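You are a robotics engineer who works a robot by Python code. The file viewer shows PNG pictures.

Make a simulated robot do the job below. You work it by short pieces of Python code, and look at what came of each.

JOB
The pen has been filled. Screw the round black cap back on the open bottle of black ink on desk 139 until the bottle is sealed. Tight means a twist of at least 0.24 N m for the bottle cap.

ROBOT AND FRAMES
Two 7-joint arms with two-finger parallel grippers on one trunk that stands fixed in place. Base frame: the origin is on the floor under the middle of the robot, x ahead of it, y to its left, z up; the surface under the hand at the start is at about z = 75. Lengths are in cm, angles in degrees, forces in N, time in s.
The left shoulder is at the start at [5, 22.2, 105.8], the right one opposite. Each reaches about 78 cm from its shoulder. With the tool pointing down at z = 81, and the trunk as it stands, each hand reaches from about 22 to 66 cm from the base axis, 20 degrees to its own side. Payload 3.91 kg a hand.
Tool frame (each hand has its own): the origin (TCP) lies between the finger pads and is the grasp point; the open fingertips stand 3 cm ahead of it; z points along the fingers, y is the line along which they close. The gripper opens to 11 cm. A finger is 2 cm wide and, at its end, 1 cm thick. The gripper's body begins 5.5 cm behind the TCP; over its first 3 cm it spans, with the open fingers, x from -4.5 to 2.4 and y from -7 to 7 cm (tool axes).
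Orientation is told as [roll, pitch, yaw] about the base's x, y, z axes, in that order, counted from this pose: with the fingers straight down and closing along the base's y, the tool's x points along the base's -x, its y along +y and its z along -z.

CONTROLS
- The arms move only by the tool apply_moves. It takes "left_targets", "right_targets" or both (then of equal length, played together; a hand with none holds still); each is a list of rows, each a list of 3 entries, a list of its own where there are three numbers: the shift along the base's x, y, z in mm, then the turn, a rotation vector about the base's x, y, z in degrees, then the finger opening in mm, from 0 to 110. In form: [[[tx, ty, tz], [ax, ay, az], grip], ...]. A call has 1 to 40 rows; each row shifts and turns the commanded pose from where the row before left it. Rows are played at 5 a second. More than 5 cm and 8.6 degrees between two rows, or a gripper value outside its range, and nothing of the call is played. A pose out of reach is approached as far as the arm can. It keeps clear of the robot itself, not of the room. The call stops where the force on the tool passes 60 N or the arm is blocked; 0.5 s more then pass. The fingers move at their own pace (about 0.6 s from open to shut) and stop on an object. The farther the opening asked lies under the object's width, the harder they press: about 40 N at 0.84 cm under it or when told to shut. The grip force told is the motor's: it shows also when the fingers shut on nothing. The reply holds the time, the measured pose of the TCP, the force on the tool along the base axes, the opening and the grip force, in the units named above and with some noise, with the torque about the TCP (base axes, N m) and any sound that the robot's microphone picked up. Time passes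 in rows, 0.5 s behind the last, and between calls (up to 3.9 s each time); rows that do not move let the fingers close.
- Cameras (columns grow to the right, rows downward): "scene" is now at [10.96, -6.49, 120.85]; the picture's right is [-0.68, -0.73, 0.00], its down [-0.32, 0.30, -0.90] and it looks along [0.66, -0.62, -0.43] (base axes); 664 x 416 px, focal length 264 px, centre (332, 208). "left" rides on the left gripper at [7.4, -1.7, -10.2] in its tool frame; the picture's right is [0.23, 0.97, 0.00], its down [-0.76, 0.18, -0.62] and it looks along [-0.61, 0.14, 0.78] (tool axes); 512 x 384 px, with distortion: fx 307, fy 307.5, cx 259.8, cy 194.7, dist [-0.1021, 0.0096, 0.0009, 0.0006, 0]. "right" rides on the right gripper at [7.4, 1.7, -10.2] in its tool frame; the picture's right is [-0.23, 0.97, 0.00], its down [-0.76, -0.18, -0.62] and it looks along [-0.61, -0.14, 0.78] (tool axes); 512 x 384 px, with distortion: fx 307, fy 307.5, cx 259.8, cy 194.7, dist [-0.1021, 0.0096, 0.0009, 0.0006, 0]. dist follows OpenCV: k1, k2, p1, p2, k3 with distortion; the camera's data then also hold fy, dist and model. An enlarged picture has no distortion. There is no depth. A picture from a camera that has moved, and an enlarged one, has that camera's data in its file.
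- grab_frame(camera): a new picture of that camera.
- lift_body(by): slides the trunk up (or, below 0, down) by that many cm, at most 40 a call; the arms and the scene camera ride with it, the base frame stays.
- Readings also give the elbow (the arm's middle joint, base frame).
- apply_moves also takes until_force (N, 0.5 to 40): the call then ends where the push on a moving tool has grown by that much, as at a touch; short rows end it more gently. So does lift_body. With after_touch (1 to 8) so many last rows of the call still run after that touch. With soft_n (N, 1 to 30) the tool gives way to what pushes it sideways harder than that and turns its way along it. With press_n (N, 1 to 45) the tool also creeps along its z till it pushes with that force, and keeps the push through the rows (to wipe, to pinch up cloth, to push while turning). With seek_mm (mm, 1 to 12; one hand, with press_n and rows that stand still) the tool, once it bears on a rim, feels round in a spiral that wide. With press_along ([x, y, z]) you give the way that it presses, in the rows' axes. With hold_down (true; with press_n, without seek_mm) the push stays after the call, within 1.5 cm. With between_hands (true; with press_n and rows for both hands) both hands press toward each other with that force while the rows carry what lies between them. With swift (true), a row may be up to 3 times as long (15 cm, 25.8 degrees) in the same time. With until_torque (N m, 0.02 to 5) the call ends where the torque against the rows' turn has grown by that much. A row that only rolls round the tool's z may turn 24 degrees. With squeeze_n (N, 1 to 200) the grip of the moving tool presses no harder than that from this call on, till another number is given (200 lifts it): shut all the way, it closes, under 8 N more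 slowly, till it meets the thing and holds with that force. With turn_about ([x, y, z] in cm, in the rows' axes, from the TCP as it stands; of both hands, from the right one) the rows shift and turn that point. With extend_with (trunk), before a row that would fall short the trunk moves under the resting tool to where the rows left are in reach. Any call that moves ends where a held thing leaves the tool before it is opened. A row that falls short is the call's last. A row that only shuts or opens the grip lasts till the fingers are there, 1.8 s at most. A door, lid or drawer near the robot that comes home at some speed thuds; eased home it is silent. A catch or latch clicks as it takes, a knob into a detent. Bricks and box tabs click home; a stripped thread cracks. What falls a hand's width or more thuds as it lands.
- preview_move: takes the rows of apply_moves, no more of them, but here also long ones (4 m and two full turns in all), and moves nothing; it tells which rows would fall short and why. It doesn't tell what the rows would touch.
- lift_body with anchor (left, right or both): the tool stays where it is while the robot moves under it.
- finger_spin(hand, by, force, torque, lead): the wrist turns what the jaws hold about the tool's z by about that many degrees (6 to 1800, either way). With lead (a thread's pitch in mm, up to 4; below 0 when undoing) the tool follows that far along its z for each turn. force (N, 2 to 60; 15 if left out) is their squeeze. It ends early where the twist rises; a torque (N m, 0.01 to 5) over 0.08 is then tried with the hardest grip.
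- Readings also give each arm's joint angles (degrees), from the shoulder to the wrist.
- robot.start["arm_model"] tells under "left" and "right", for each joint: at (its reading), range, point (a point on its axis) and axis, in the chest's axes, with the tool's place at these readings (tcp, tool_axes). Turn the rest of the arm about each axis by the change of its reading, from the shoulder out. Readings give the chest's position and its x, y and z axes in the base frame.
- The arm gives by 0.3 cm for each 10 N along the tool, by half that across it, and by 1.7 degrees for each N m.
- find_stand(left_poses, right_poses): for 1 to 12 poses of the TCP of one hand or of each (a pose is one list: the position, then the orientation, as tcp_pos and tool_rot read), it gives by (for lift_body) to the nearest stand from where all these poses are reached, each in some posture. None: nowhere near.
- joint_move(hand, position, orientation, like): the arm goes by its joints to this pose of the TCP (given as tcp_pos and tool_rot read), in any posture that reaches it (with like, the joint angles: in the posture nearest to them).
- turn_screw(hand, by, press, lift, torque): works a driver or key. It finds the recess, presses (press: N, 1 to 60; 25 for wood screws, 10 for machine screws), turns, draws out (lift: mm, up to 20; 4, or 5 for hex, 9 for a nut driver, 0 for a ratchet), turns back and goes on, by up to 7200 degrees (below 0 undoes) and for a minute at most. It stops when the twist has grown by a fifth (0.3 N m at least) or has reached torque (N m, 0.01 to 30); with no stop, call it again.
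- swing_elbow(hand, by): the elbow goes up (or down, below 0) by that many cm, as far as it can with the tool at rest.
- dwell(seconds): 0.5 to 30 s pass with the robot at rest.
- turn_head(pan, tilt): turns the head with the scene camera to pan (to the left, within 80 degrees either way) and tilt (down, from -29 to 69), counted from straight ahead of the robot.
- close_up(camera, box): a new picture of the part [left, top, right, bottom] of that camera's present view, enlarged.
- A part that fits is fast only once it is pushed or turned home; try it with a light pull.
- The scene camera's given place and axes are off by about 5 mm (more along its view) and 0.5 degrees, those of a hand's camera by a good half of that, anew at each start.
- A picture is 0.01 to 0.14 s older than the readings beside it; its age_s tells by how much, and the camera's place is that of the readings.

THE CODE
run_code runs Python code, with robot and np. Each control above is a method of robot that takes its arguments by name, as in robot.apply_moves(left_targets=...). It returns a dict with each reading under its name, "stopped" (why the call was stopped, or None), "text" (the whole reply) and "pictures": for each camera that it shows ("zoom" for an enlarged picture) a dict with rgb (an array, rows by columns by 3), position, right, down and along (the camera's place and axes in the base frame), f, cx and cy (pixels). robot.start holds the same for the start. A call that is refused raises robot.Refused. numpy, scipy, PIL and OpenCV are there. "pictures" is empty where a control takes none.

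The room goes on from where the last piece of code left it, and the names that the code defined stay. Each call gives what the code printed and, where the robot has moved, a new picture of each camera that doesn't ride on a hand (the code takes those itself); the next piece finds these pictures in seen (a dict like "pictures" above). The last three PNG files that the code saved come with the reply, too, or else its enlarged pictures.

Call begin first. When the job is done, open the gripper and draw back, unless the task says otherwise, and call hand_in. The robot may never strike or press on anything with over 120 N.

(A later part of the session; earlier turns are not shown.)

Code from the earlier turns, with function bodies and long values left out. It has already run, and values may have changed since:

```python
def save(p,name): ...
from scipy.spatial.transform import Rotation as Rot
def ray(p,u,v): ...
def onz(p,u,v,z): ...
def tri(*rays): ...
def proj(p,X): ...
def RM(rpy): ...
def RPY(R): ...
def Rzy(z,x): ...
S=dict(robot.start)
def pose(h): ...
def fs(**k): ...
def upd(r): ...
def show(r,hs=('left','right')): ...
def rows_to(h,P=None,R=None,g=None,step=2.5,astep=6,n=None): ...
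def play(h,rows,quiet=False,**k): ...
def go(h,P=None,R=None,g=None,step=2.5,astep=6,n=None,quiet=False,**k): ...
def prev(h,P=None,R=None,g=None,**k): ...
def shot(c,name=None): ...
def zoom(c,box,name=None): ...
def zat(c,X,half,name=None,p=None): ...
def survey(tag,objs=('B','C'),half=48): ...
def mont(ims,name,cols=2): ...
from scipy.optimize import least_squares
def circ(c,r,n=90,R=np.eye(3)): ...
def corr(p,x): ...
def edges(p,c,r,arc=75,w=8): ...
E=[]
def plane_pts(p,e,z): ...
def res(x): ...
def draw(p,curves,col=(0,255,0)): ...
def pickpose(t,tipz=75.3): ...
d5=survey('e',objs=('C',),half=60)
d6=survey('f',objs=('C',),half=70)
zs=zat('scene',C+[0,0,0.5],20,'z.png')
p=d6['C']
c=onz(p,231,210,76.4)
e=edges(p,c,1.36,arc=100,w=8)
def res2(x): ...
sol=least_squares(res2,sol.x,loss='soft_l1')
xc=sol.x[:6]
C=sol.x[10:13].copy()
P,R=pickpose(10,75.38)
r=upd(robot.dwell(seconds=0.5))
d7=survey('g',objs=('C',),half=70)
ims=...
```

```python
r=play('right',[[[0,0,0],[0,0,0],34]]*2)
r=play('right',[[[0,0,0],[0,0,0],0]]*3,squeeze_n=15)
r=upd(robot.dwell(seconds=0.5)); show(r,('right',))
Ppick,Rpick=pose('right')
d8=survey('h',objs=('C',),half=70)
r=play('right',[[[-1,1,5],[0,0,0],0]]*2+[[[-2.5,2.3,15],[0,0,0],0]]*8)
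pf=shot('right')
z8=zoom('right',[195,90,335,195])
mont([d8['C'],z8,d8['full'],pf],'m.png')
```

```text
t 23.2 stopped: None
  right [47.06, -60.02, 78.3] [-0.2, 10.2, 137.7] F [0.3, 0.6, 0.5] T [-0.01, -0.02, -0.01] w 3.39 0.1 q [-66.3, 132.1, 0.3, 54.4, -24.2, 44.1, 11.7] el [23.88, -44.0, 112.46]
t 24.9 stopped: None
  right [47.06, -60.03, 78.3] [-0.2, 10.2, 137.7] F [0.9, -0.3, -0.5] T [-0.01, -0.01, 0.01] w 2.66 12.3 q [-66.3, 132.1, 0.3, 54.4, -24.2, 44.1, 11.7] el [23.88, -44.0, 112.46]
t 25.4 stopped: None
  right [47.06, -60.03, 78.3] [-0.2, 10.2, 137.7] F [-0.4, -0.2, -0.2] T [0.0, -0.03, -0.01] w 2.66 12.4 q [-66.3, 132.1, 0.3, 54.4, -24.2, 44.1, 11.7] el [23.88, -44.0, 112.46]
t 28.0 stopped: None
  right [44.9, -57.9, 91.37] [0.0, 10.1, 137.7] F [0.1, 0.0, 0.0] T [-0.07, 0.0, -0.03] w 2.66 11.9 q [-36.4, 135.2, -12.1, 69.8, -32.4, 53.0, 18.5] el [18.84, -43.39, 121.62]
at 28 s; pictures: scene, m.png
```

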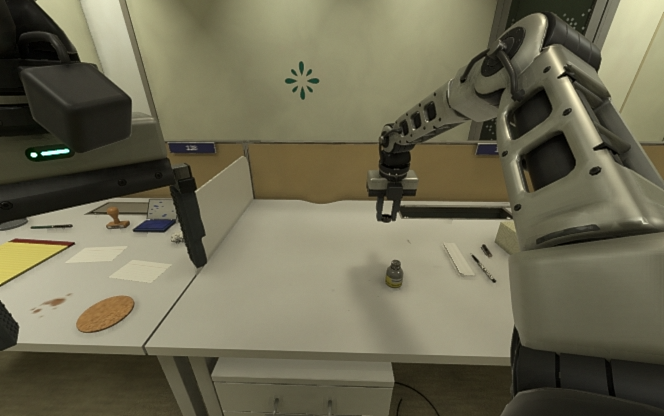

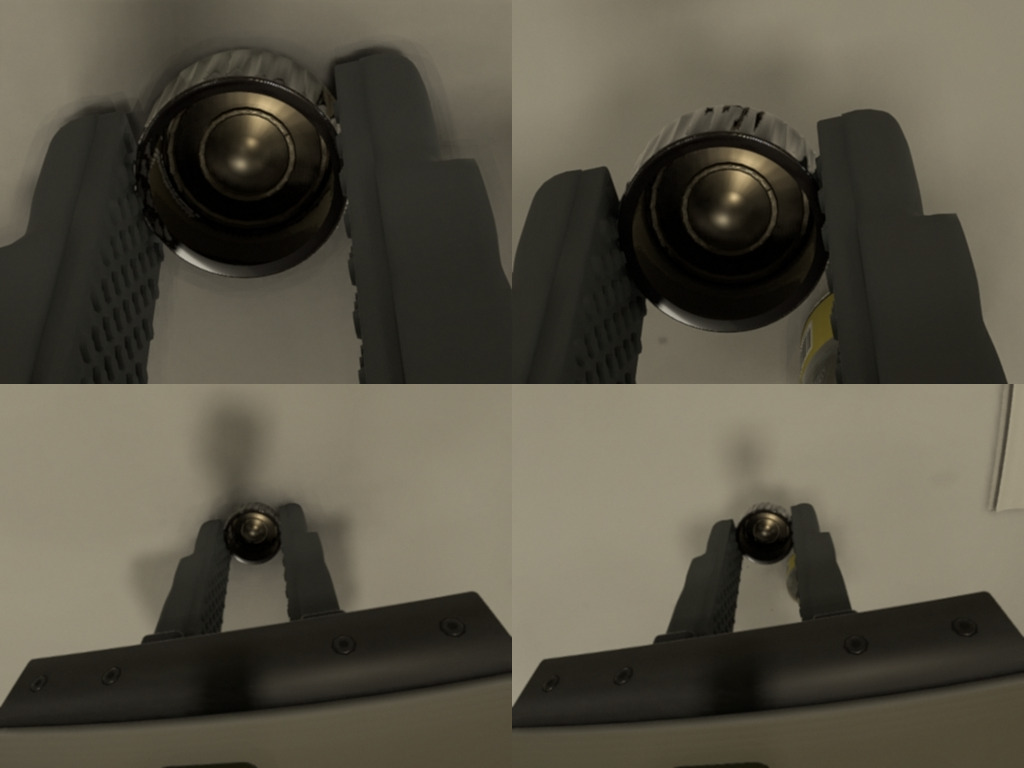

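```python
capT=Rpick.T@(np.array([C[0],C[1],75.05])-Ppick); print('cap base centre in tool',capT); capT[1]=0
Rz=lambda a: Rot.from_euler('z',a,degrees=True).as_matrix()
Rset=Rz(79.3)@Rpick; print(RPY(Rset))
Q=np.array([48,-31,75.05])
Pset=Q-Rset@capT
prev('right',Pset+[0,0,12],Rset)
go('right',Pset+[0,0,12],Rset,step=2,astep=5)
go('right',Pset+[0,0,1.0],Rset,step=1.5)
r=upd(robot.dwell(seconds=0.5)); show(r,('right',)); print(Pset)
```

```text
cap base centre in tool [-0.157  0.142  3.274]
[  -0.2   10.2 -143. ]
every row is in reach
t 31.7 stopped: None
  right [47.43, -31.3, 90.26] [-0.6, 10.3, -142.5] F [0.1, 0.3, 0.1] T [-0.01, 0.03, -0.01] w 2.66 12.1 q [-40.1, 136.2, 21.4, 97.5, -52.2, 51.8, -16.1] el [20.68, -42.45, 121.89]
t 33.7 stopped: None
  right [47.64, -31.46, 79.22] [-0.1, 10.1, -143.1] F [0.8, 0.7, -0.2] T [0.02, -0.02, 0.01] w 2.66 12.4 q [-56.2, 139.0, 19.6, 95.5, -57.0, 35.8, -13.2] el [24.97, -41.35, 116.89]
t 34.2 stopped: None
  right [47.63, -31.46, 79.26] [-0.1, 10.1, -143.1] F [-0.1, 0.8, 0.3] T [-0.01, -0.01, 0.02] w 2.66 11.9 q [-56.1, 139.0, 19.5, 95.6, -57.0, 35.8, -13.2] el [24.97, -41.35, 116.89]
[ 47.667 -31.265  78.3  ]
at 34 s; pictures: scene
```

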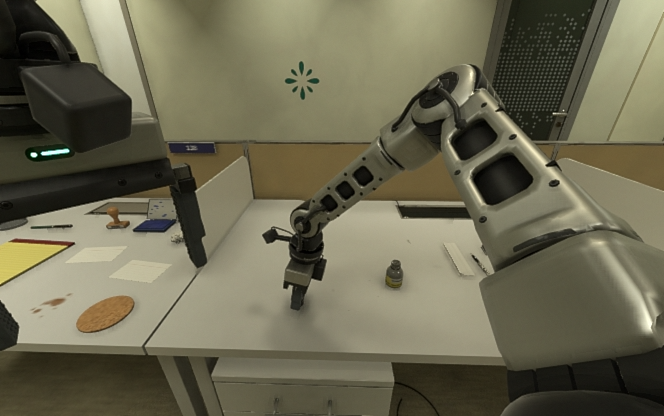

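```python
r=play('right',[[[0,0,-1.2],[0,0,0],0]]*12,until_force=2.5)
r=upd(robot.dwell(seconds=0.5)); show(r,('right',))
p_,R_=pose('right'); Q=p_+R_@capT; print('cap base',Q)
r=play('right',[[[0,0,0],[0,0,0],32]]*2+[[[0,0,0],[0,0,0],45]]*2)
r=play('right',[[[0,0,5],[0,0,0],45]]*3)
Rv=RM([0,0,-143])
go('right',[Q[0],Q[1],79.5],Rv,g=45,step=0.7,astep=2.5)
r=upd(robot.dwell(seconds=0.5)); show(r,('right',))
C=np.array([Q[0],Q[1],76.42])
d9=survey('i',objs=('C',),half=70)
zs=zat('scene',C,30)
mont([draw(corr(d9['C'],xc),[circ(C,1.36),circ([C[0],C[1],75.05],1.36)]),zs],'m.png')
```

```text
t 36.8 stopped: stopped in row 11 (right hand): the force on the tool changed by as much as was asked; the commanded pose now lies on the row's line, as far along as the tool got
  right [47.69, -31.45, 78.38] [-0.1, 10.1, -143.1] F [0.8, -0.3, -0.1] T [-0.01, 0.06, -0.02] w 2.66 11.9 q [-57.8, 139.4, 19.7, 94.8, -57.1, 34.8, -13.2] el [25.58, -41.01, 117.13]
t 37.3 stopped: None
  right [47.69, -31.44, 78.38] [-0.1, 10.1, -143.1] F [0.0, 0.3, 0.7] T [0.0, 0.0, 0.02] w 2.66 11.8 q [-57.8, 139.4, 19.7, 94.8, -57.1, 34.8, -13.2] el [25.58, -41.01, 117.13]
cap base [ 48.022 -31.183  75.13 ]
t 38.7 stopped: None
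  right [47.69, -31.44, 78.38] [-0.1, 10.1, -143.1] F [0.5, 0.0, 1.0] T [0.0, -0.01, 0.02] w 4.48 0.0 q [-57.8, 139.4, 19.7, 94.8, -57.1, 34.8, -13.2] el [25.58, -41.01, 117.13]
t 39.6 stopped: None
  right [47.86, -31.43, 79.75] [0.0, 10.1, -143.1] F [0.5, -0.1, 0.4] T [-0.03, 0.01, 0.02] w 4.48 0.1 q [-55.4, 139.0, 19.7, 95.6, -56.6, 36.7, -13.4] el [24.85, -41.22, 117.66]
t 41.1 stopped: None
  right [47.87, -31.2, 79.6] [-0.1, 0.0, -143.1] F [0.2, -0.3, -0.3] T [-0.02, 0.0, 0.01] w 4.48 0.2 q [-61.1, 141.6, 27.1, 89.2, -59.6, 50.4, -10.1] el [27.15, -39.68, 116.22]
t 41.6 stopped: None
  right [47.87, -31.19, 79.58] [-0.2, 0.0, -143.1] F [-0.5, 0.0, 0.6] T [0.02, -0.05, -0.01] w 4.48 0.0 q [-61.1, 141.7, 27.1, 89.2, -59.6, 50.4, -10.2] el [27.15, -39.68, 116.22]
at 42 s; pictures: scene, m.png
```

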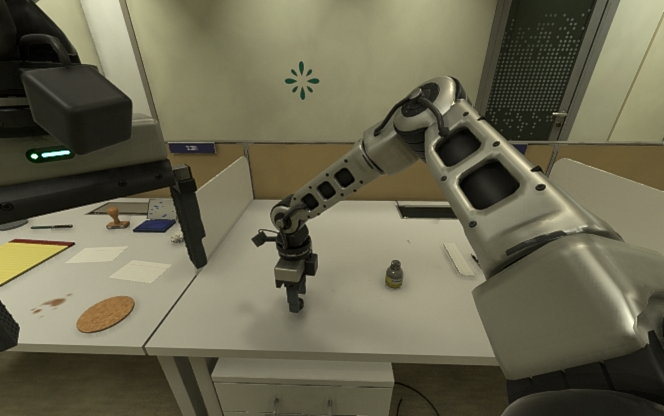

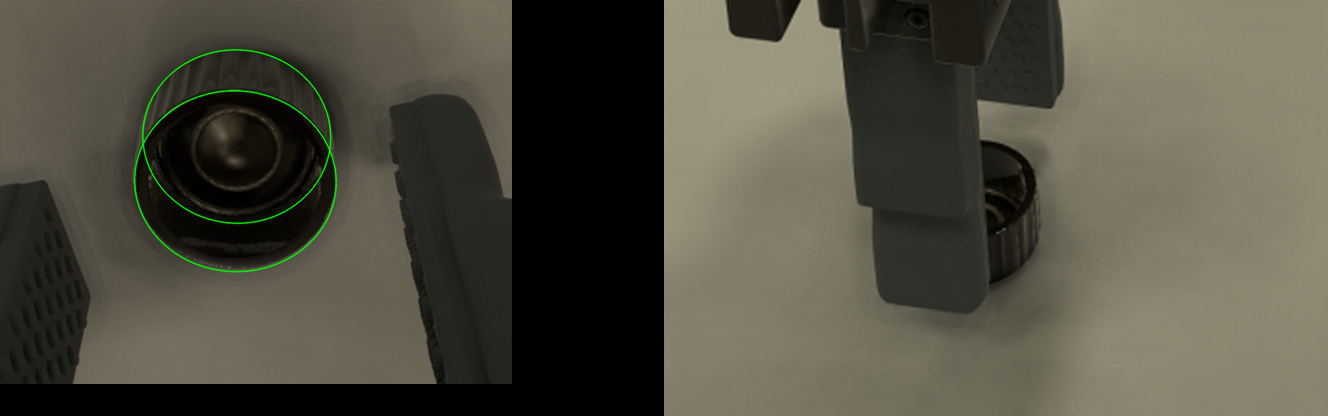

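```python
go('right',[Q[0],Q[1],78.4],Rv,g=45,n=4,until_force=4)
r=upd(robot.dwell(seconds=0.5)); show(r,('right',))
def fing(h):
    p_,R_=pose(h); w=S[h+'_grip_width']/2
    return [p_+np.array([[1,s*w,3],[-1,s*w,3],[-1,s*w,0],[1,s*w,0]])@R_.T for s in(1,-1)]
dA=survey('j',objs=('C',),half=70)
imA=draw(corr(dA['C'],xc),[circ(C,1.36)]+fing('right'))
r=play('right',[[[0,0,0],[0,0,0],34]]*2,quiet=True)
r=play('right',[[[0,0,0],[0,0,0],0]]*3,squeeze_n=15)
dB=survey('k',objs=('C',),half=70); p_,R_=pose('right')
imB=draw(corr(dB['C'],xc),[circ([p_[0],p_[1],76.42],1.36)]+fing('right'))
mont([imA,imB],'m.png')
Pg=p_.copy()
```

```text
t 42.7 stopped: None
  right [48.1, -31.06, 78.43] [0.3, 0.1, -143.1] F [-0.1, -0.2, -0.4] T [-0.01, -0.01, 0.01] w 4.48 0.1 q [-62.8, 142.4, 26.8, 88.6, -60.2, 48.6, -9.5] el [27.29, -39.83, 115.69]
t 43.2 stopped: None
  right [48.08, -31.05, 78.43] [0.3, 0.1, -143.1] F [-0.4, -0.9, -0.4] T [0.01, -0.01, 0.03] w 4.48 0.1 q [-62.7, 142.4, 26.8, 88.7, -60.2, 48.6, -9.5] el [27.41, -39.57, 115.51]
t 45.9 stopped: None
  right [48.09, -31.05, 78.44] [0.3, 0.1, -143.1] F [0.0, 0.3, 0.4] T [-0.03, 0.03, 0.01] w 2.65 11.9 q [-62.7, 142.4, 26.8, 88.7, -60.2, 48.6, -9.5] el [27.41, -39.57, 115.51]
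at 46 s; pictures: scene, m.png
```

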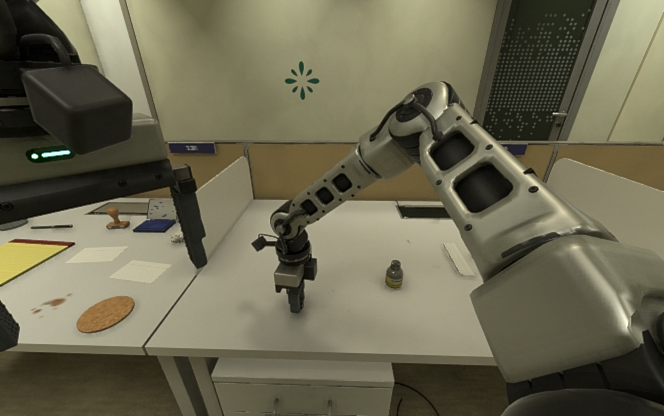

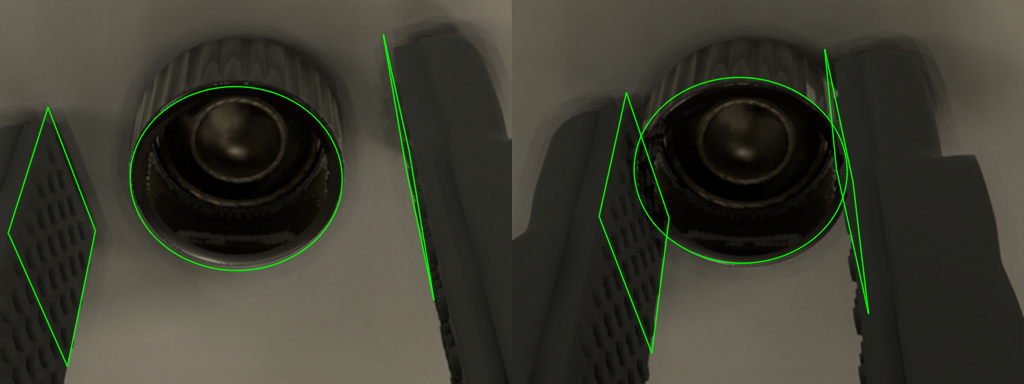

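```python
go('right',[48,-30,100.7],Rv,step=2)
r=upd(robot.lift_body(by=-10)); show(r); print(r['chest position'])
zL=np.array([np.sin(np.radians(37)),-np.cos(np.radians(37)),0])
RLup=Rzy(zL,[0,0,1]); RLdn=Rzy(zL,[0,0,-1])
H=np.array([48,-30,88.])
print(Rv[:,1],zL)
for RL in (RLup,RLdn):
    print(fs(left_poses=[list(H-zL*1.5)+list(RPY(RL)),list(H-zL*11)+list(RPY(RL))]))
prev('left',H-zL*13+[0,0,4],RLup)
```

```text
t 48.8 stopped: None
  right [47.94, -30.12, 100.7] [-0.5, 0.0, -143.0] F [-0.9, -0.6, 0.1] T [0.01, 0.0, -0.02] w 2.65 11.6 q [-41.1, 138.4, 39.9, 85.3, -54.1, 82.0, -11.6] el [21.43, -40.95, 122.53]
t 50.6 stopped: None
  left [33.79, -5.13, 98.74] [0.0, 0.1, 0.0] F [-0.4, 0.2, -0.5] T [0.05, 0.0, -0.02] w 11.02 0.0 q [115.0, 4.0, -76.2, 87.3, -64.9, 105.4, -90.2] el [31.73, 22.27, 109.41]
  right [47.95, -30.02, 90.72] [-0.4, 0.0, -142.9] F [-0.1, 0.0, -0.5] T [-0.01, 0.01, 0.0] w 2.65 11.3 q [-41.1, 138.6, 39.8, 85.4, -54.1, 81.9, -11.6] el [21.08, -40.75, 112.79]
[-0.11, 0.05, 96.12]
[ 0.602 -0.799  0.   ] [ 0.602 -0.799  0.   ]
by: 0.0
by: 0.0
every row is in reach
at 51 s; pictures: scene
```

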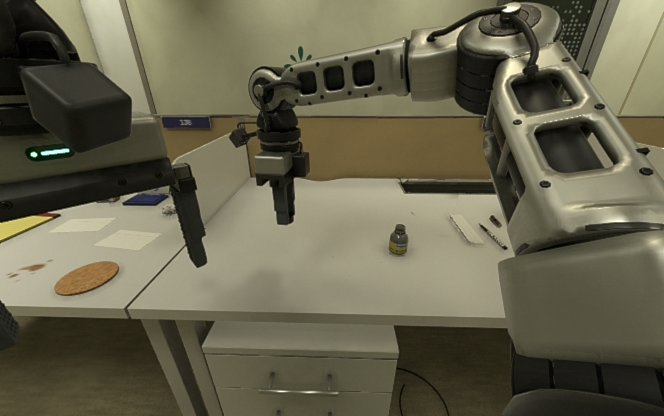

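```python
def seq(h,wps,g):
    p,Rc=pose(h); rows=[]
    for P,R in wps:
        rv=Rot.from_matrix(R@Rc.T).as_rotvec(degrees=True)
        rows.append([list(map(float,(np.array(P)-p)*10)),list(map(float,rv)),g]); p=np.array(P,float);Rc=R
    return rows
def roll(R,a): return R@Rz(a)
Pa=H-zL*13; Pb=H-zL*1.5
for nm,RL in (('up',RLup),('dn',RLdn)):
    for s in (1,-1):
        rows=seq('left',[(Pa+[0,0,4],RL),(Pa,RL),(Pb,RL),(Pb,roll(RL,s*60)),(Pb,roll(RL,s*120)),(Pb,roll(RL,s*180))],60)
        print(nm,s,np.linalg.norm(rows[0][1]),robot.preview_move(left_targets=rows)['text'])
```

```text
up 1 143.1836145883424 left hand would fall short: row 6 (row 6: joint 2, 7 at its end (1 is at the shoulder); short by 0.2 cm and 36.0 degrees; another posture of the arm reaches the last pose; with extend_with the robot looks for a place from which the rows are in reach)
up -1 143.1836145883424 every row is in reach
dn 1 101.56563394734032 left hand would fall short: row 1, 2, 3, 4, 5, 6 (row 1: joint 5 at its end (1 is at the shoulder); short by 2.5 cm and 14.0 degrees; another posture of the arm reaches the last pose; with extend_with the robot looks for a place from which the rows are in reach)
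dn -1 101.56563394734032 left hand would fall short: row 1, 2, 3, 4, 5, 6 (row 1: joint 5 at its end (1 is at the shoulder); short by 2.5 cm and 14.0 degrees; another posture of the arm reaches the last pose; with extend_with the robot looks for a place from which the rows are in reach)
at 51 s; pictures: scene
```

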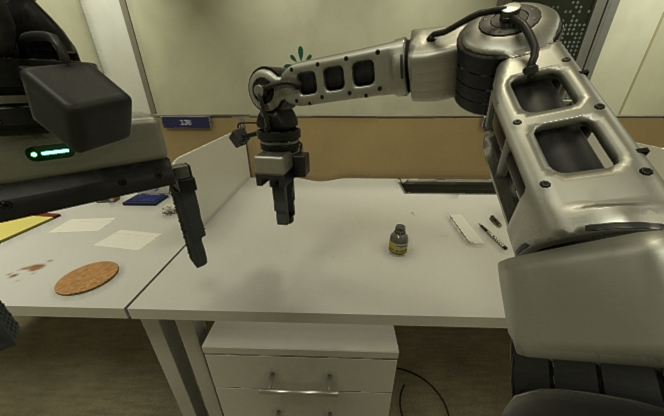

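```python
go('left',Pa+[0,0,4],RLup,g=60,astep=6)
go('left',Pa,RLup,g=50,step=1.5)
r=upd(robot.dwell(seconds=0.5)); show(r)
pl=shot('left'); pr=shot('right')
p_,R_=pose('right'); capc=p_+R_[:,2]*2.7; print('cap centre',capc)
zl=zat('left',capc,70,p=pl)
def capcurves(c,R=np.eye(3)): return [circ(np.array(c)+R[:,2]*s*0.685,1.36,R=R) for s in(1,-1)]
mont([pl,draw(zl,capcurves(capc)+fing('right')),pr],'m.png')
```

```text
t 56.7 stopped: None
  left [40.36, -19.5, 91.92] [-72.5, 89.9, 54.7] F [-0.6, -0.5, 0.1] T [0.02, -0.02, 0.01] w 6.05 0.1 q [110.6, 0.3, -114.8, 112.2, -9.7, -57.1, -54.2] el [33.07, 20.54, 105.6]
t 58.0 stopped: None
  left [40.06, -19.6, 87.95] [108.0, 89.8, -125.2] F [-0.2, -0.1, 0.1] T [0.01, 0.04, -0.02] w 5.01 0.1 q [104.5, -1.1, -117.7, 110.7, -15.9, -59.4, -53.0] el [33.9, 19.82, 102.46]
t 58.5 stopped: None
  left [40.04, -19.62, 87.95] [117.2, 89.9, -116.0] F [0.3, 0.6, -0.1] T [-0.02, -0.02, -0.01] w 5.01 0.0 q [104.6, -1.2, -117.8, 110.7, -15.7, -59.6, -53.2] el [34.19, 19.85, 102.73]
  right [47.96, -29.98, 90.67] [0.2, -0.1, -142.8] F [-0.6, 0.4, 0.6] T [-0.01, -0.01, -0.03] w 2.65 12.2 q [-40.9, 138.8, 39.6, 85.5, -54.1, 81.8, -11.6] el [21.32, -40.8, 112.49]
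cap centre [ 47.962 -29.99   87.97 ]
at 58 s; pictures: scene, m.png
```

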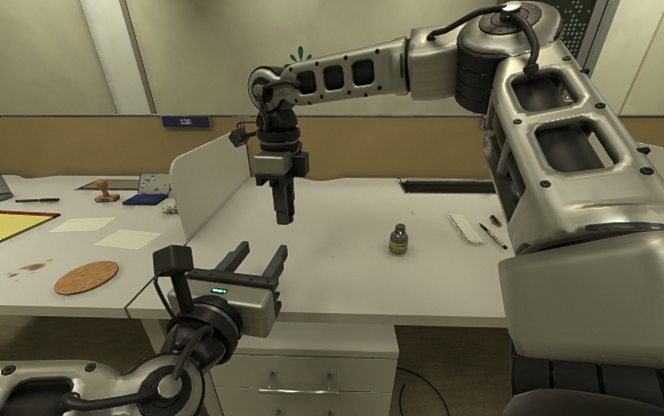

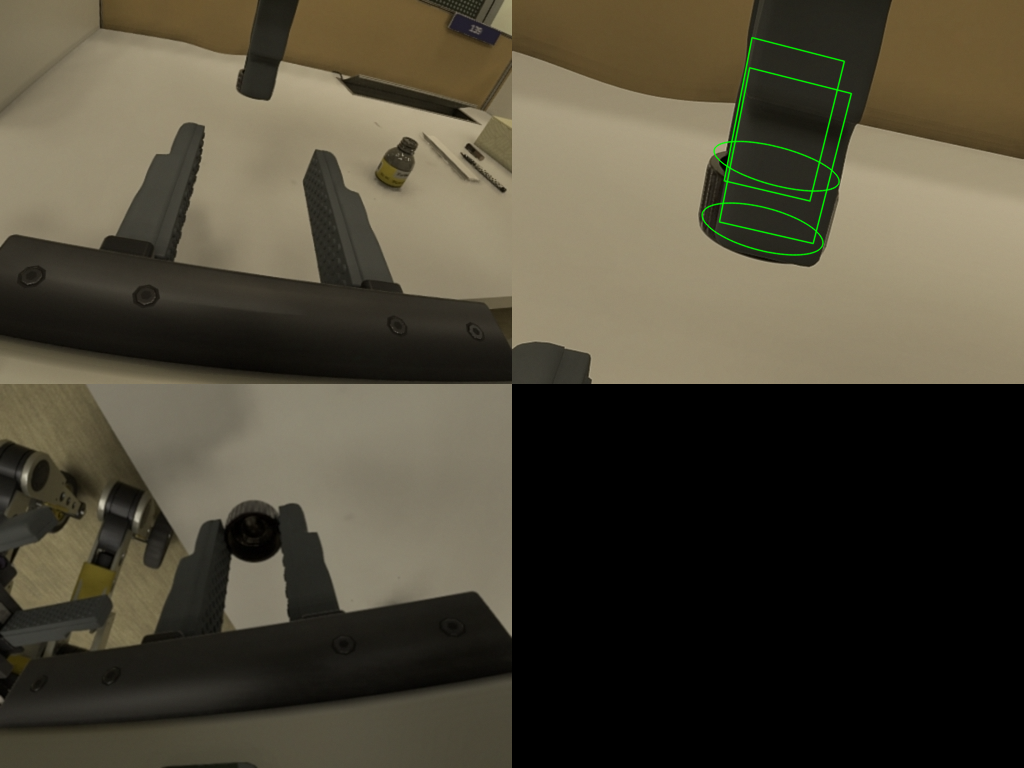

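```python
go('left',capc-zL*6.5,RLup,g=50,step=1.2,until_force=4)
go('left',capc-zL*1.5,RLup,g=50,step=0.6,until_force=3)
r=upd(robot.dwell(seconds=0.5)); show(r)
def hov(name='m.png'):
    pl=shot('left'); pr=shot('right')
    zl=zat('left',capc,70,p=pl); zr=zat('right',capc,100,p=pr); zs=zat('scene',capc,40)
    mont([draw(zl,fing('left')),draw(corr(zr,xc),fing('left')),zs,pl],name)
    return zl,zr,zs
_=hov()
print(pose('left')[1].T@(capc-pose('left')[0]))
```

```text
t 61.6 stopped: None
  left [44.18, -24.84, 87.82] [114.9, 89.9, -118.3] F [-0.2, -0.4, 0.5] T [0.0, -0.02, 0.02] w 5.01 0.2 q [101.6, -8.6, -116.1, 93.5, -15.3, -50.1, -52.1] el [33.75, 15.9, 101.16]
t 64.1 stopped: None
  left [46.89, -28.79, 88.01] [92.8, 90.0, -140.0] F [0.0, -0.2, -0.1] T [-0.02, 0.0, 0.01] w 5.01 0.0 q [99.1, -15.3, -115.2, 79.0, -14.7, -43.0, -51.8] el [33.32, 12.49, 99.91]
t 64.6 stopped: None
  left [46.89, -28.79, 88.03] [97.6, 89.9, -135.1] F [-0.1, -0.4, 0.2] T [0.0, 0.0, 0.02] w 5.01 0.1 q [99.2, -15.3, -115.2, 79.1, -14.7, -43.0, -51.8] el [33.32, 12.49, 99.91]
  right [48.04, -29.98, 90.66] [0.3, -0.1, -142.8] F [0.4, 0.1, 0.0] T [-0.03, 0.01, 0.0] w 2.65 11.6 q [-40.8, 138.9, 39.5, 85.6, -54.2, 81.8, -11.6] el [21.45, -40.88, 112.88]
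[-0.06  -0.125  1.604]
at 65 s; pictures: scene, m.png
```

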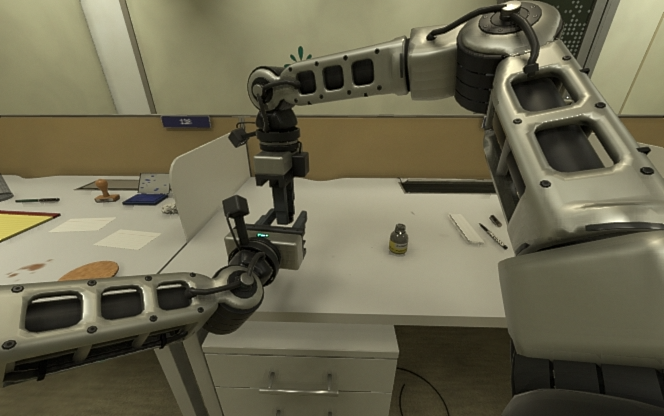

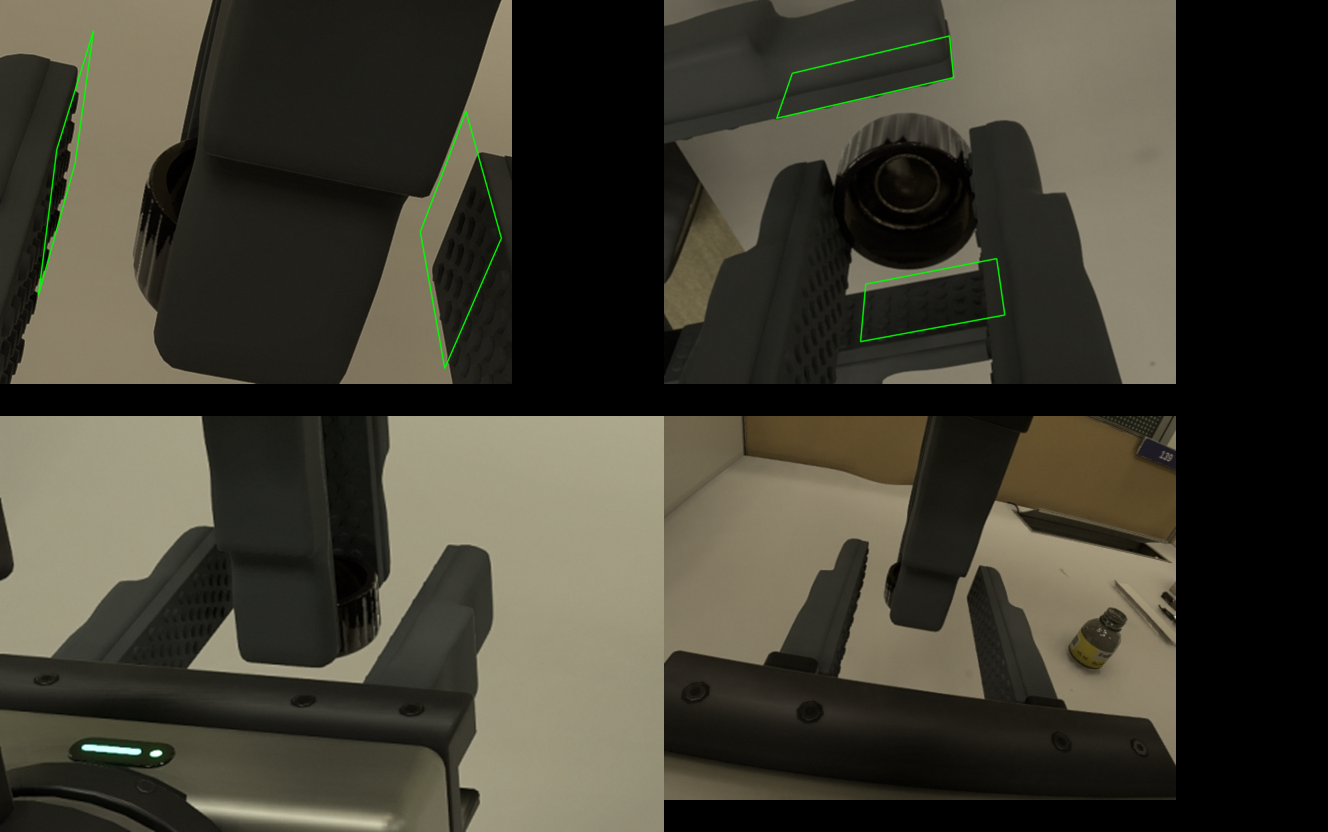

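```python
play('left',[[[1.0,0.5,0],[0,0,0],50]]*2+[[[0,0,0],[0,0,0],33]]*3)
r=upd(robot.dwell(seconds=0.5)); show(r)
p_,R_=pose('right'); capc=p_+R_[:,2]*2.7
_=hov()
print(pose('left')[1].T@(capc-pose('left')[0]))
```

```text
t 66.4 stopped: None
  left [47.14, -28.66, 88.01] [89.0, 90.0, -143.7] F [0.4, 0.0, -0.2] T [-0.02, -0.01, 0.02] w 3.31 0.0 q [99.1, -15.0, -115.2, 78.9, -14.9, -42.6, -51.6] el [32.89, 12.62, 99.57]
t 66.9 stopped: None
  left [47.13, -28.67, 88.02] [90.3, 89.9, -142.7] F [0.2, -0.1, -0.3] T [-0.01, -0.01, -0.02] w 3.31 0.0 q [99.1, -15.0, -115.2, 78.9, -14.9, -42.6, -51.6] el [32.89, 12.62, 99.57]
  right [48.04, -29.98, 90.66] [0.3, -0.1, -142.8] F [-0.2, -0.3, 0.3] T [-0.05, 0.02, -0.01] w 2.65 11.3 q [-40.8, 138.9, 39.5, 85.6, -54.2, 81.8, -11.6] el [21.45, -40.88, 112.88]
[-0.06   0.066  1.608]
at 67 s; pictures: scene, m.png
```

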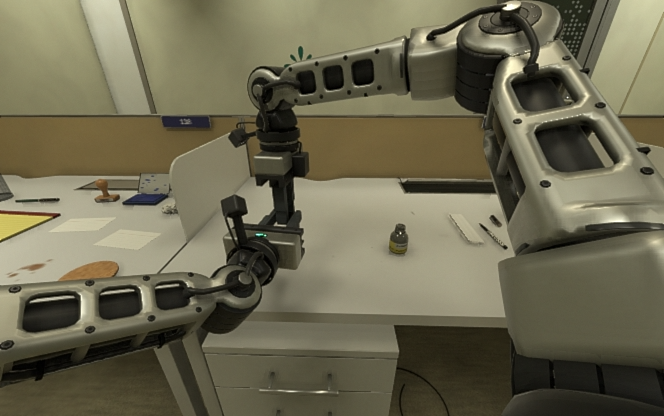

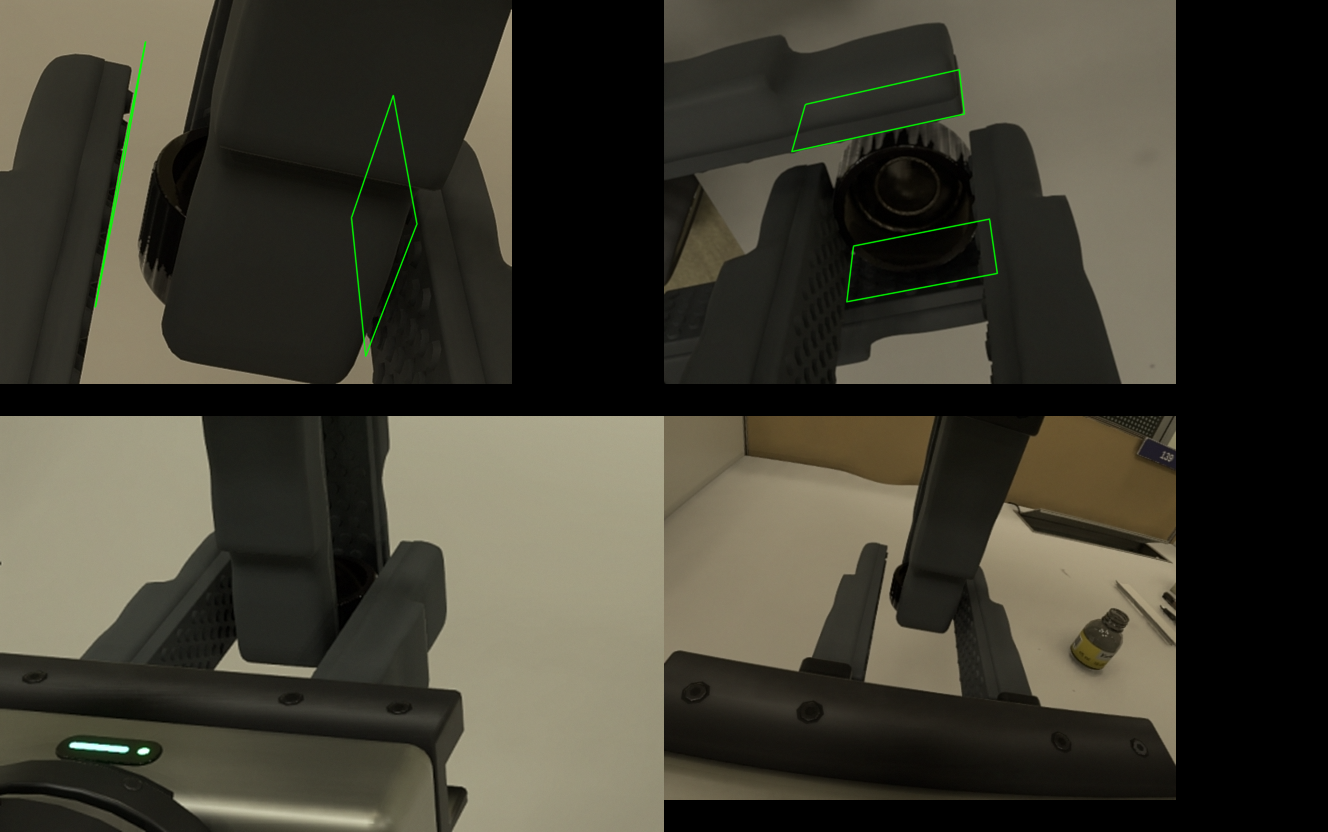

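```python
r=play('left',[[[0,0,0],[0,0,0],0]]*3,squeeze_n=15)
r=upd(robot.dwell(seconds=0.5)); show(r)
if 2.5<S['left_grip_width']<2.8 and S['left_finger_force']>8:
    r=play('right',[[[0,0,0],[0,0,0],32]]*2+[[[0,0,0],[0,0,0],45]]*2); show(r,('left',))
    _=hov()
```

```text
t 68.5 stopped: None
  left [47.1, -28.77, 88.14] [-140.6, 90.0, -13.4] F [-1.3, -1.7, 0.3] T [0.02, -0.04, 0.07] w 2.69 11.7 q [99.1, -15.1, -115.2, 78.9, -15.0, -42.6, -51.7] el [33.0, 12.6, 99.94]
t 69.0 stopped: None
  left [47.11, -28.75, 88.13] [-76.1, 90.0, 51.0] F [-2.5, -2.3, 0.0] T [0.01, -0.02, -0.02] w 2.69 11.6 q [99.1, -15.0, -115.2, 78.9, -15.1, -42.5, -51.7] el [33.1, 12.96, 99.53]
  right [48.08, -29.95, 90.65] [-0.1, 0.2, -142.8] F [2.1, 2.6, -0.3] T [0.08, -0.02, -0.08] w 2.65 12.0 q [-40.8, 138.7, 39.6, 85.6, -54.0, 81.6, -11.7] el [21.41, -40.94, 112.39]
t 70.3 stopped: None
  right [48.03, -30.02, 90.63] [0.0, -0.1, -142.9] F [0.4, 0.1, -0.5] T [0.02, -0.04, 0.0] w 4.44 0.1 q [-40.9, 138.8, 39.5, 85.5, -54.0, 81.9, -11.6] el [21.45, -40.88, 112.73]
t 70.3 stopped: None
  left [47.15, -28.66, 88.11] [-118.6, 90.0, 8.8] F [-0.1, 0.9, -0.8] T [-0.02, 0.04, -0.02] w 2.69 12.3 q [99.0, -15.0, -115.2, 78.8, -15.0, -42.5, -51.7] el [33.1, 12.96, 99.53]
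at 70 s; pictures: scene, m.png
```

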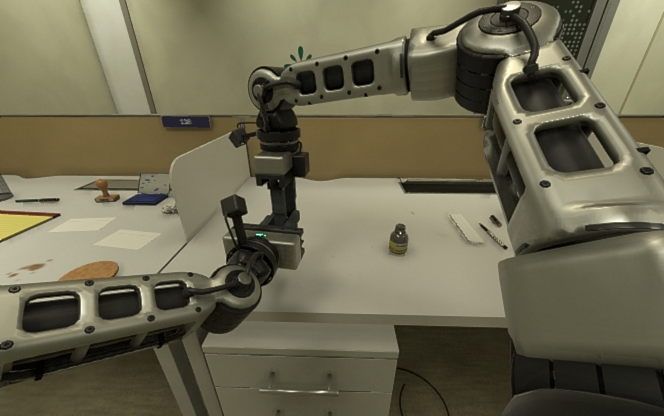

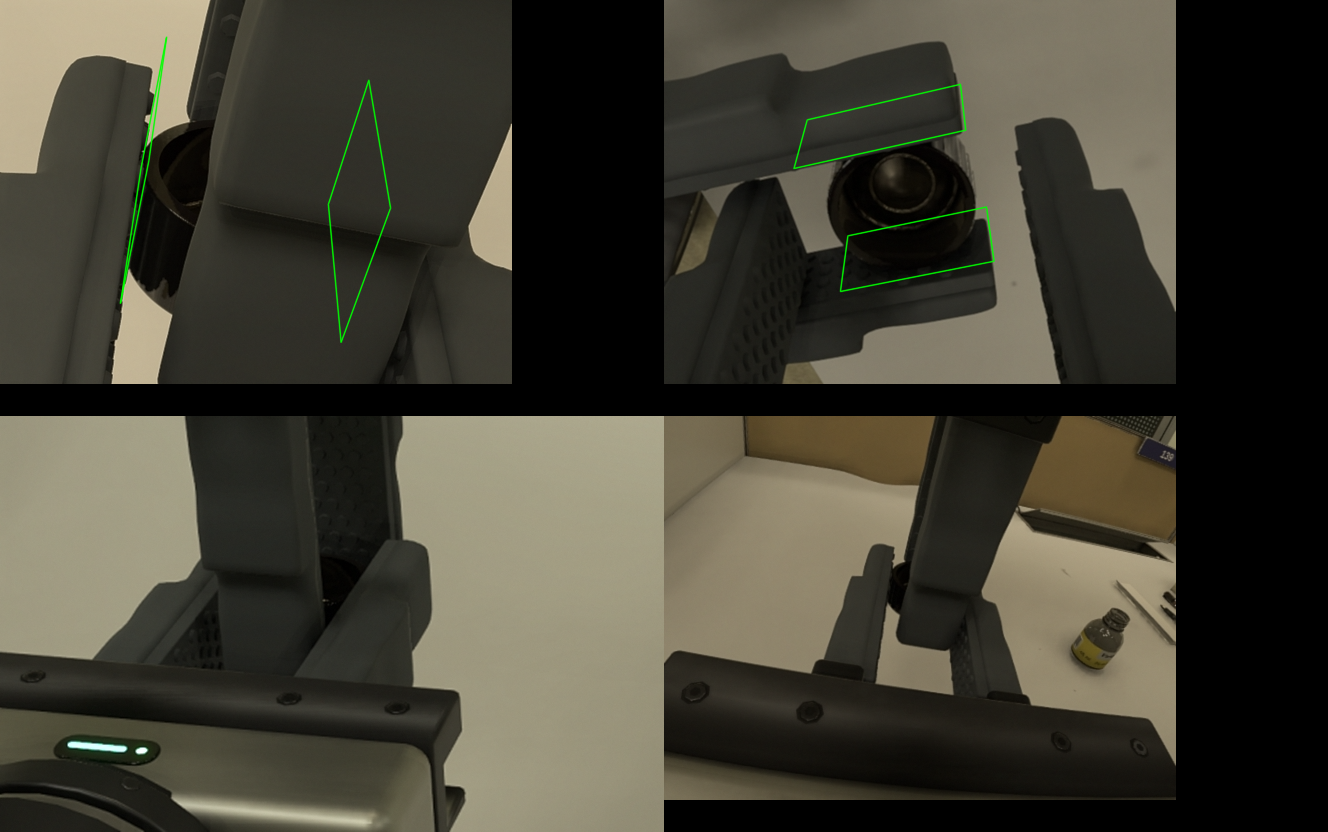

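```python
pl_,Rl_=pose('left'); capL=Rl_.T@(capc-pl_); capL[1]=0; print(capL)
play('right',[[[0,0,5],[0,0,0],45]]*6,until_force=3)
play('right',[[[0,0,17.5],[0,0,0],45]]*4)
play('left',[[[0,0,10],[0,0,0],0]]*3)
rows=[[[0,0,0],list(map(float,zL*-7.5)),0]]*24
print(robot.preview_move(left_targets=rows)['text'])
r=play('left',rows)
r=upd(robot.dwell(seconds=0.5)); show(r)
pl_,Rl_=pose('left'); capc=pl_+Rl_@capL; print(capc, Rl_)
_=hov()
```

```text
[-0.15   0.     1.603]
t 72.0 stopped: None
  right [47.91, -29.99, 93.6] [0.0, 0.0, -142.9] F [0.7, -0.5, -0.2] T [0.03, 0.02, -0.04] w 4.44 0.1 q [-41.0, 138.3, 44.7, 82.5, -55.0, 87.8, -11.3] el [21.28, -40.92, 112.61]
t 73.3 stopped: None
  right [48.01, -30.05, 100.56] [0.0, 0.0, -142.9] F [0.1, 0.0, -0.7] T [-0.01, 0.03, 0.01] w 4.44 0.0 q [-37.2, 142.8, 46.2, 72.3, -50.9, 97.2, -15.5] el [20.86, -39.17, 114.81]
t 74.8 stopped: None
  left [47.12, -28.64, 91.08] [167.3, 90.0, -65.3] F [0.5, 0.6, 0.0] T [-0.02, 0.01, -0.03] w 2.69 11.6 q [103.0, -14.3, -113.2, 80.2, -10.7, -41.4, -53.6] el [32.61, 12.89, 101.81]
every row is in reach
t 80.6 stopped: None
  left [47.14, -28.62, 91.11] [50.0, -89.8, -103.3] F [0.4, 0.9, 0.0] T [-0.01, -0.02, -0.04] w 2.69 12.4 q [49.1, -18.9, -57.0, 80.2, 0.5, -33.7, 30.7] el [26.53, 10.94, 78.79]
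t 81.1 stopped: None
  left [47.13, -28.62, 91.12] [54.9, -89.9, -107.9] F [0.4, -0.7, 0.0] T [-0.02, -0.01, -0.01] w 2.69 12.1 q [49.0, -19.0, -56.9, 80.2, 0.3, -33.7, 30.7] el [26.76, 10.42, 78.73]
  right [47.99, -29.96, 100.76] [0.0, -0.1, -142.9] F [0.3, -0.7, 0.0] T [0.0, -0.04, -0.01] w 4.44 0.1 q [-37.2, 142.9, 46.2, 72.4, -50.9, 97.2, -15.5] el [20.82, -39.24, 114.72]
[ 48.095 -29.901  91.268] [[ 0.001  0.799  0.602]
 [ 0.002  0.602 -0.799]
 [-1.     0.001 -0.001]]
at 81 s; pictures: scene, m.png
```

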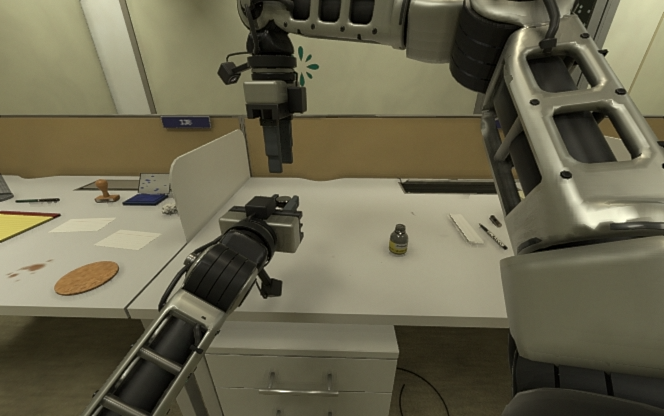

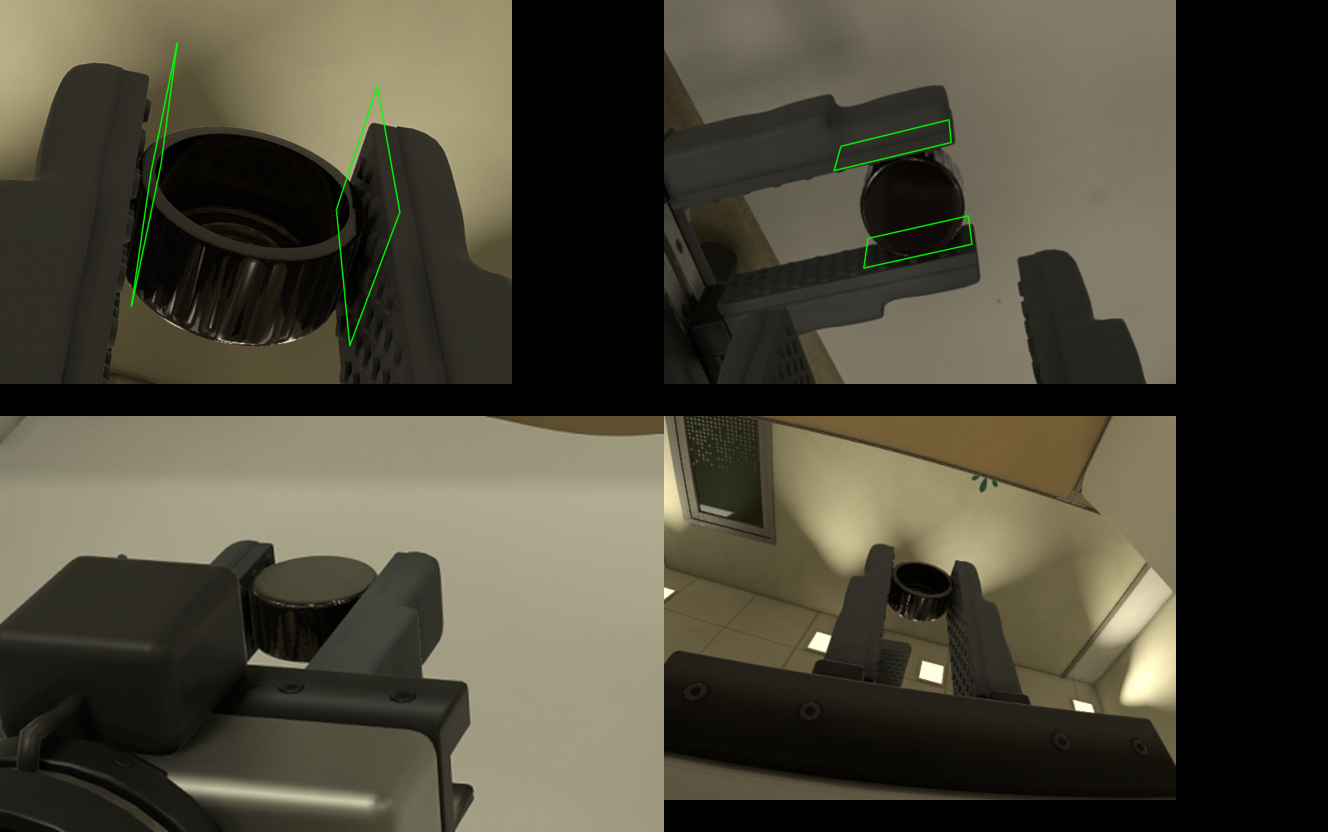

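```python
go('right',capc+[0,0,5.5],Rv,g=45,step=0.8,until_force=3)
r=upd(robot.dwell(seconds=0.5)); show(r)
def fitcircle(p,c0,r0,arc=100,w=8,fixr=True):
    e=edges(p,np.array(c0),r0,arc=arc,w=w)
    f=lambda x:(np.linalg.norm(plane_pts(p,e,c0[2])[:,:2]-x[:2],axis=1)-(r0 if fixr else x[2]))/0.02
    s=least_squares(f,[c0[0],c0[1],r0],loss='cauchy'); return np.array([s.x[0],s.x[1],c0[2]]),s.x[2],e
zr=corr(zat('right',capc,60),xc); zs=zat('scene',capc,40)
mont([draw(zr,[circ(capc+[0,0,0.685],1.33)]+fing('left')),zr,zs],'m.png',3)
```

```text
t 83.2 stopped: None
  right [48.02, -29.94, 96.6] [0.0, -0.1, -142.9] F [-0.5, 0.2, 1.3] T [0.02, 0.0, -0.01] w 4.44 0.1 q [-39.5, 140.0, 45.8, 78.5, -53.4, 91.9, -12.9] el [21.28, -40.34, 113.16]
t 83.7 stopped: None
  left [47.13, -28.63, 91.11] [42.5, -89.9, -95.7] F [-0.3, -0.1, 0.3] T [0.01, 0.0, 0.01] w 2.69 12.1 q [49.1, -19.0, -56.9, 80.2, 0.4, -33.8, 30.7] el [26.5, 11.0, 78.54]
  right [48.02, -29.94, 96.63] [0.0, -0.1, -142.9] F [0.2, -0.2, -0.1] T [0.02, -0.03, -0.01] w 4.44 0.1 q [-39.5, 140.0, 45.8, 78.4, -53.4, 91.9, -12.9] el [21.28, -40.34, 113.16]
at 84 s; pictures: scene, m.png
```

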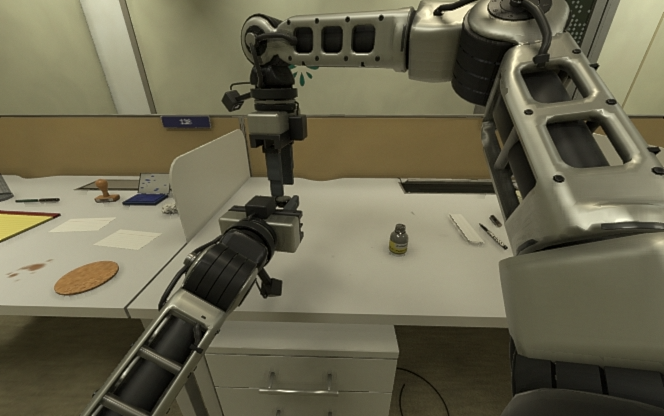

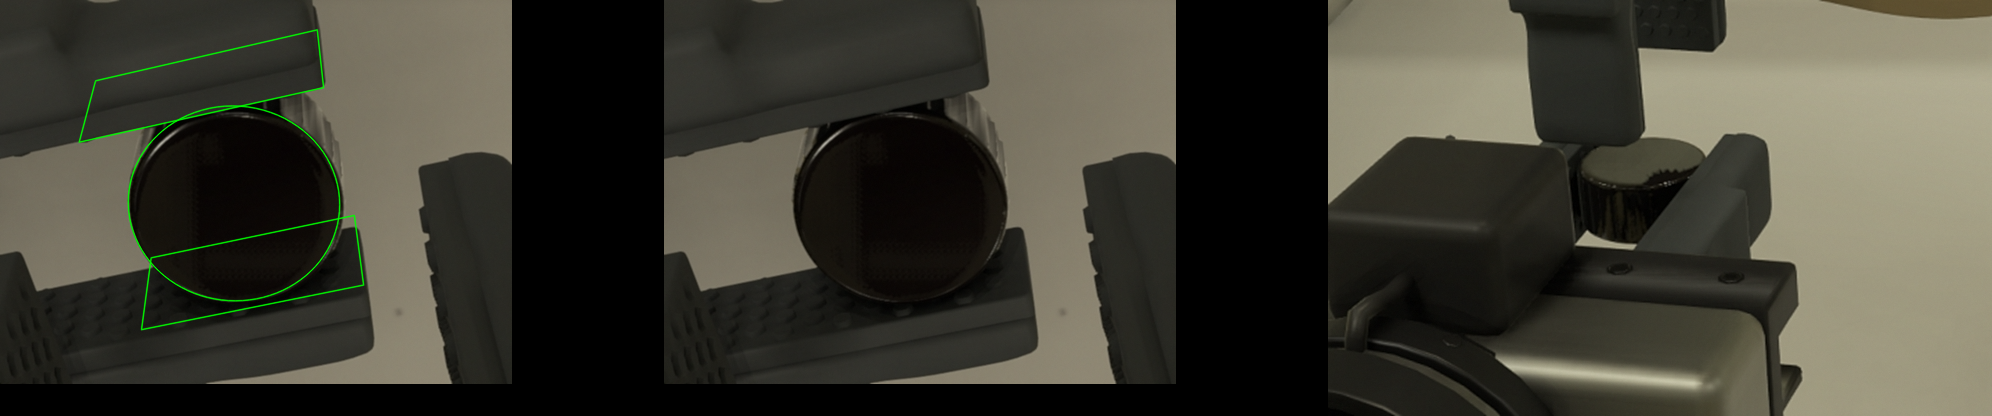

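```python
r=go('right',capc+[-0.03,-0.03,2.65],Rv,g=45,step=0.35,until_force=3)
r=upd(robot.dwell(seconds=0.5)); show(r)
_=hov('m0.png')
if abs(S['right_tcp_pos'][2]-capc[2]-2.65)<0.25:
    play('right',[[[0,0,0],[0,0,0],34]]*2,quiet=True)
    r=play('right',[[[0,0,0],[0,0,0],0]]*3,squeeze_n=15)
    r=upd(robot.dwell(seconds=0.5)); show(r)
    _=hov()
```

```text
t 85.8 stopped: None
  right [48.2, -29.94, 94.17] [0.0, 0.4, -142.8] F [0.2, 0.1, 1.0] T [0.04, 0.0, 0.0] w 4.44 0.1 q [-40.8, 138.7, 44.6, 81.6, -54.5, 87.9, -11.9] el [21.26, -40.84, 112.81]
t 86.3 stopped: None
  left [47.12, -28.64, 91.12] [48.1, -89.9, -101.2] F [-0.1, -0.1, -0.7] T [-0.01, 0.02, -0.03] w 2.69 11.8 q [49.1, -19.0, -56.9, 80.2, 0.4, -33.9, 30.7] el [26.5, 11.0, 78.54]
  right [48.19, -29.95, 94.18] [-0.1, 0.4, -142.8] F [-0.1, 0.1, -0.2] T [0.0, 0.01, 0.02] w 4.44 0.0 q [-40.8, 138.7, 44.6, 81.6, -54.5, 87.9, -11.9] el [21.26, -40.84, 112.81]
at 86 s; pictures: scene, m0.png
```

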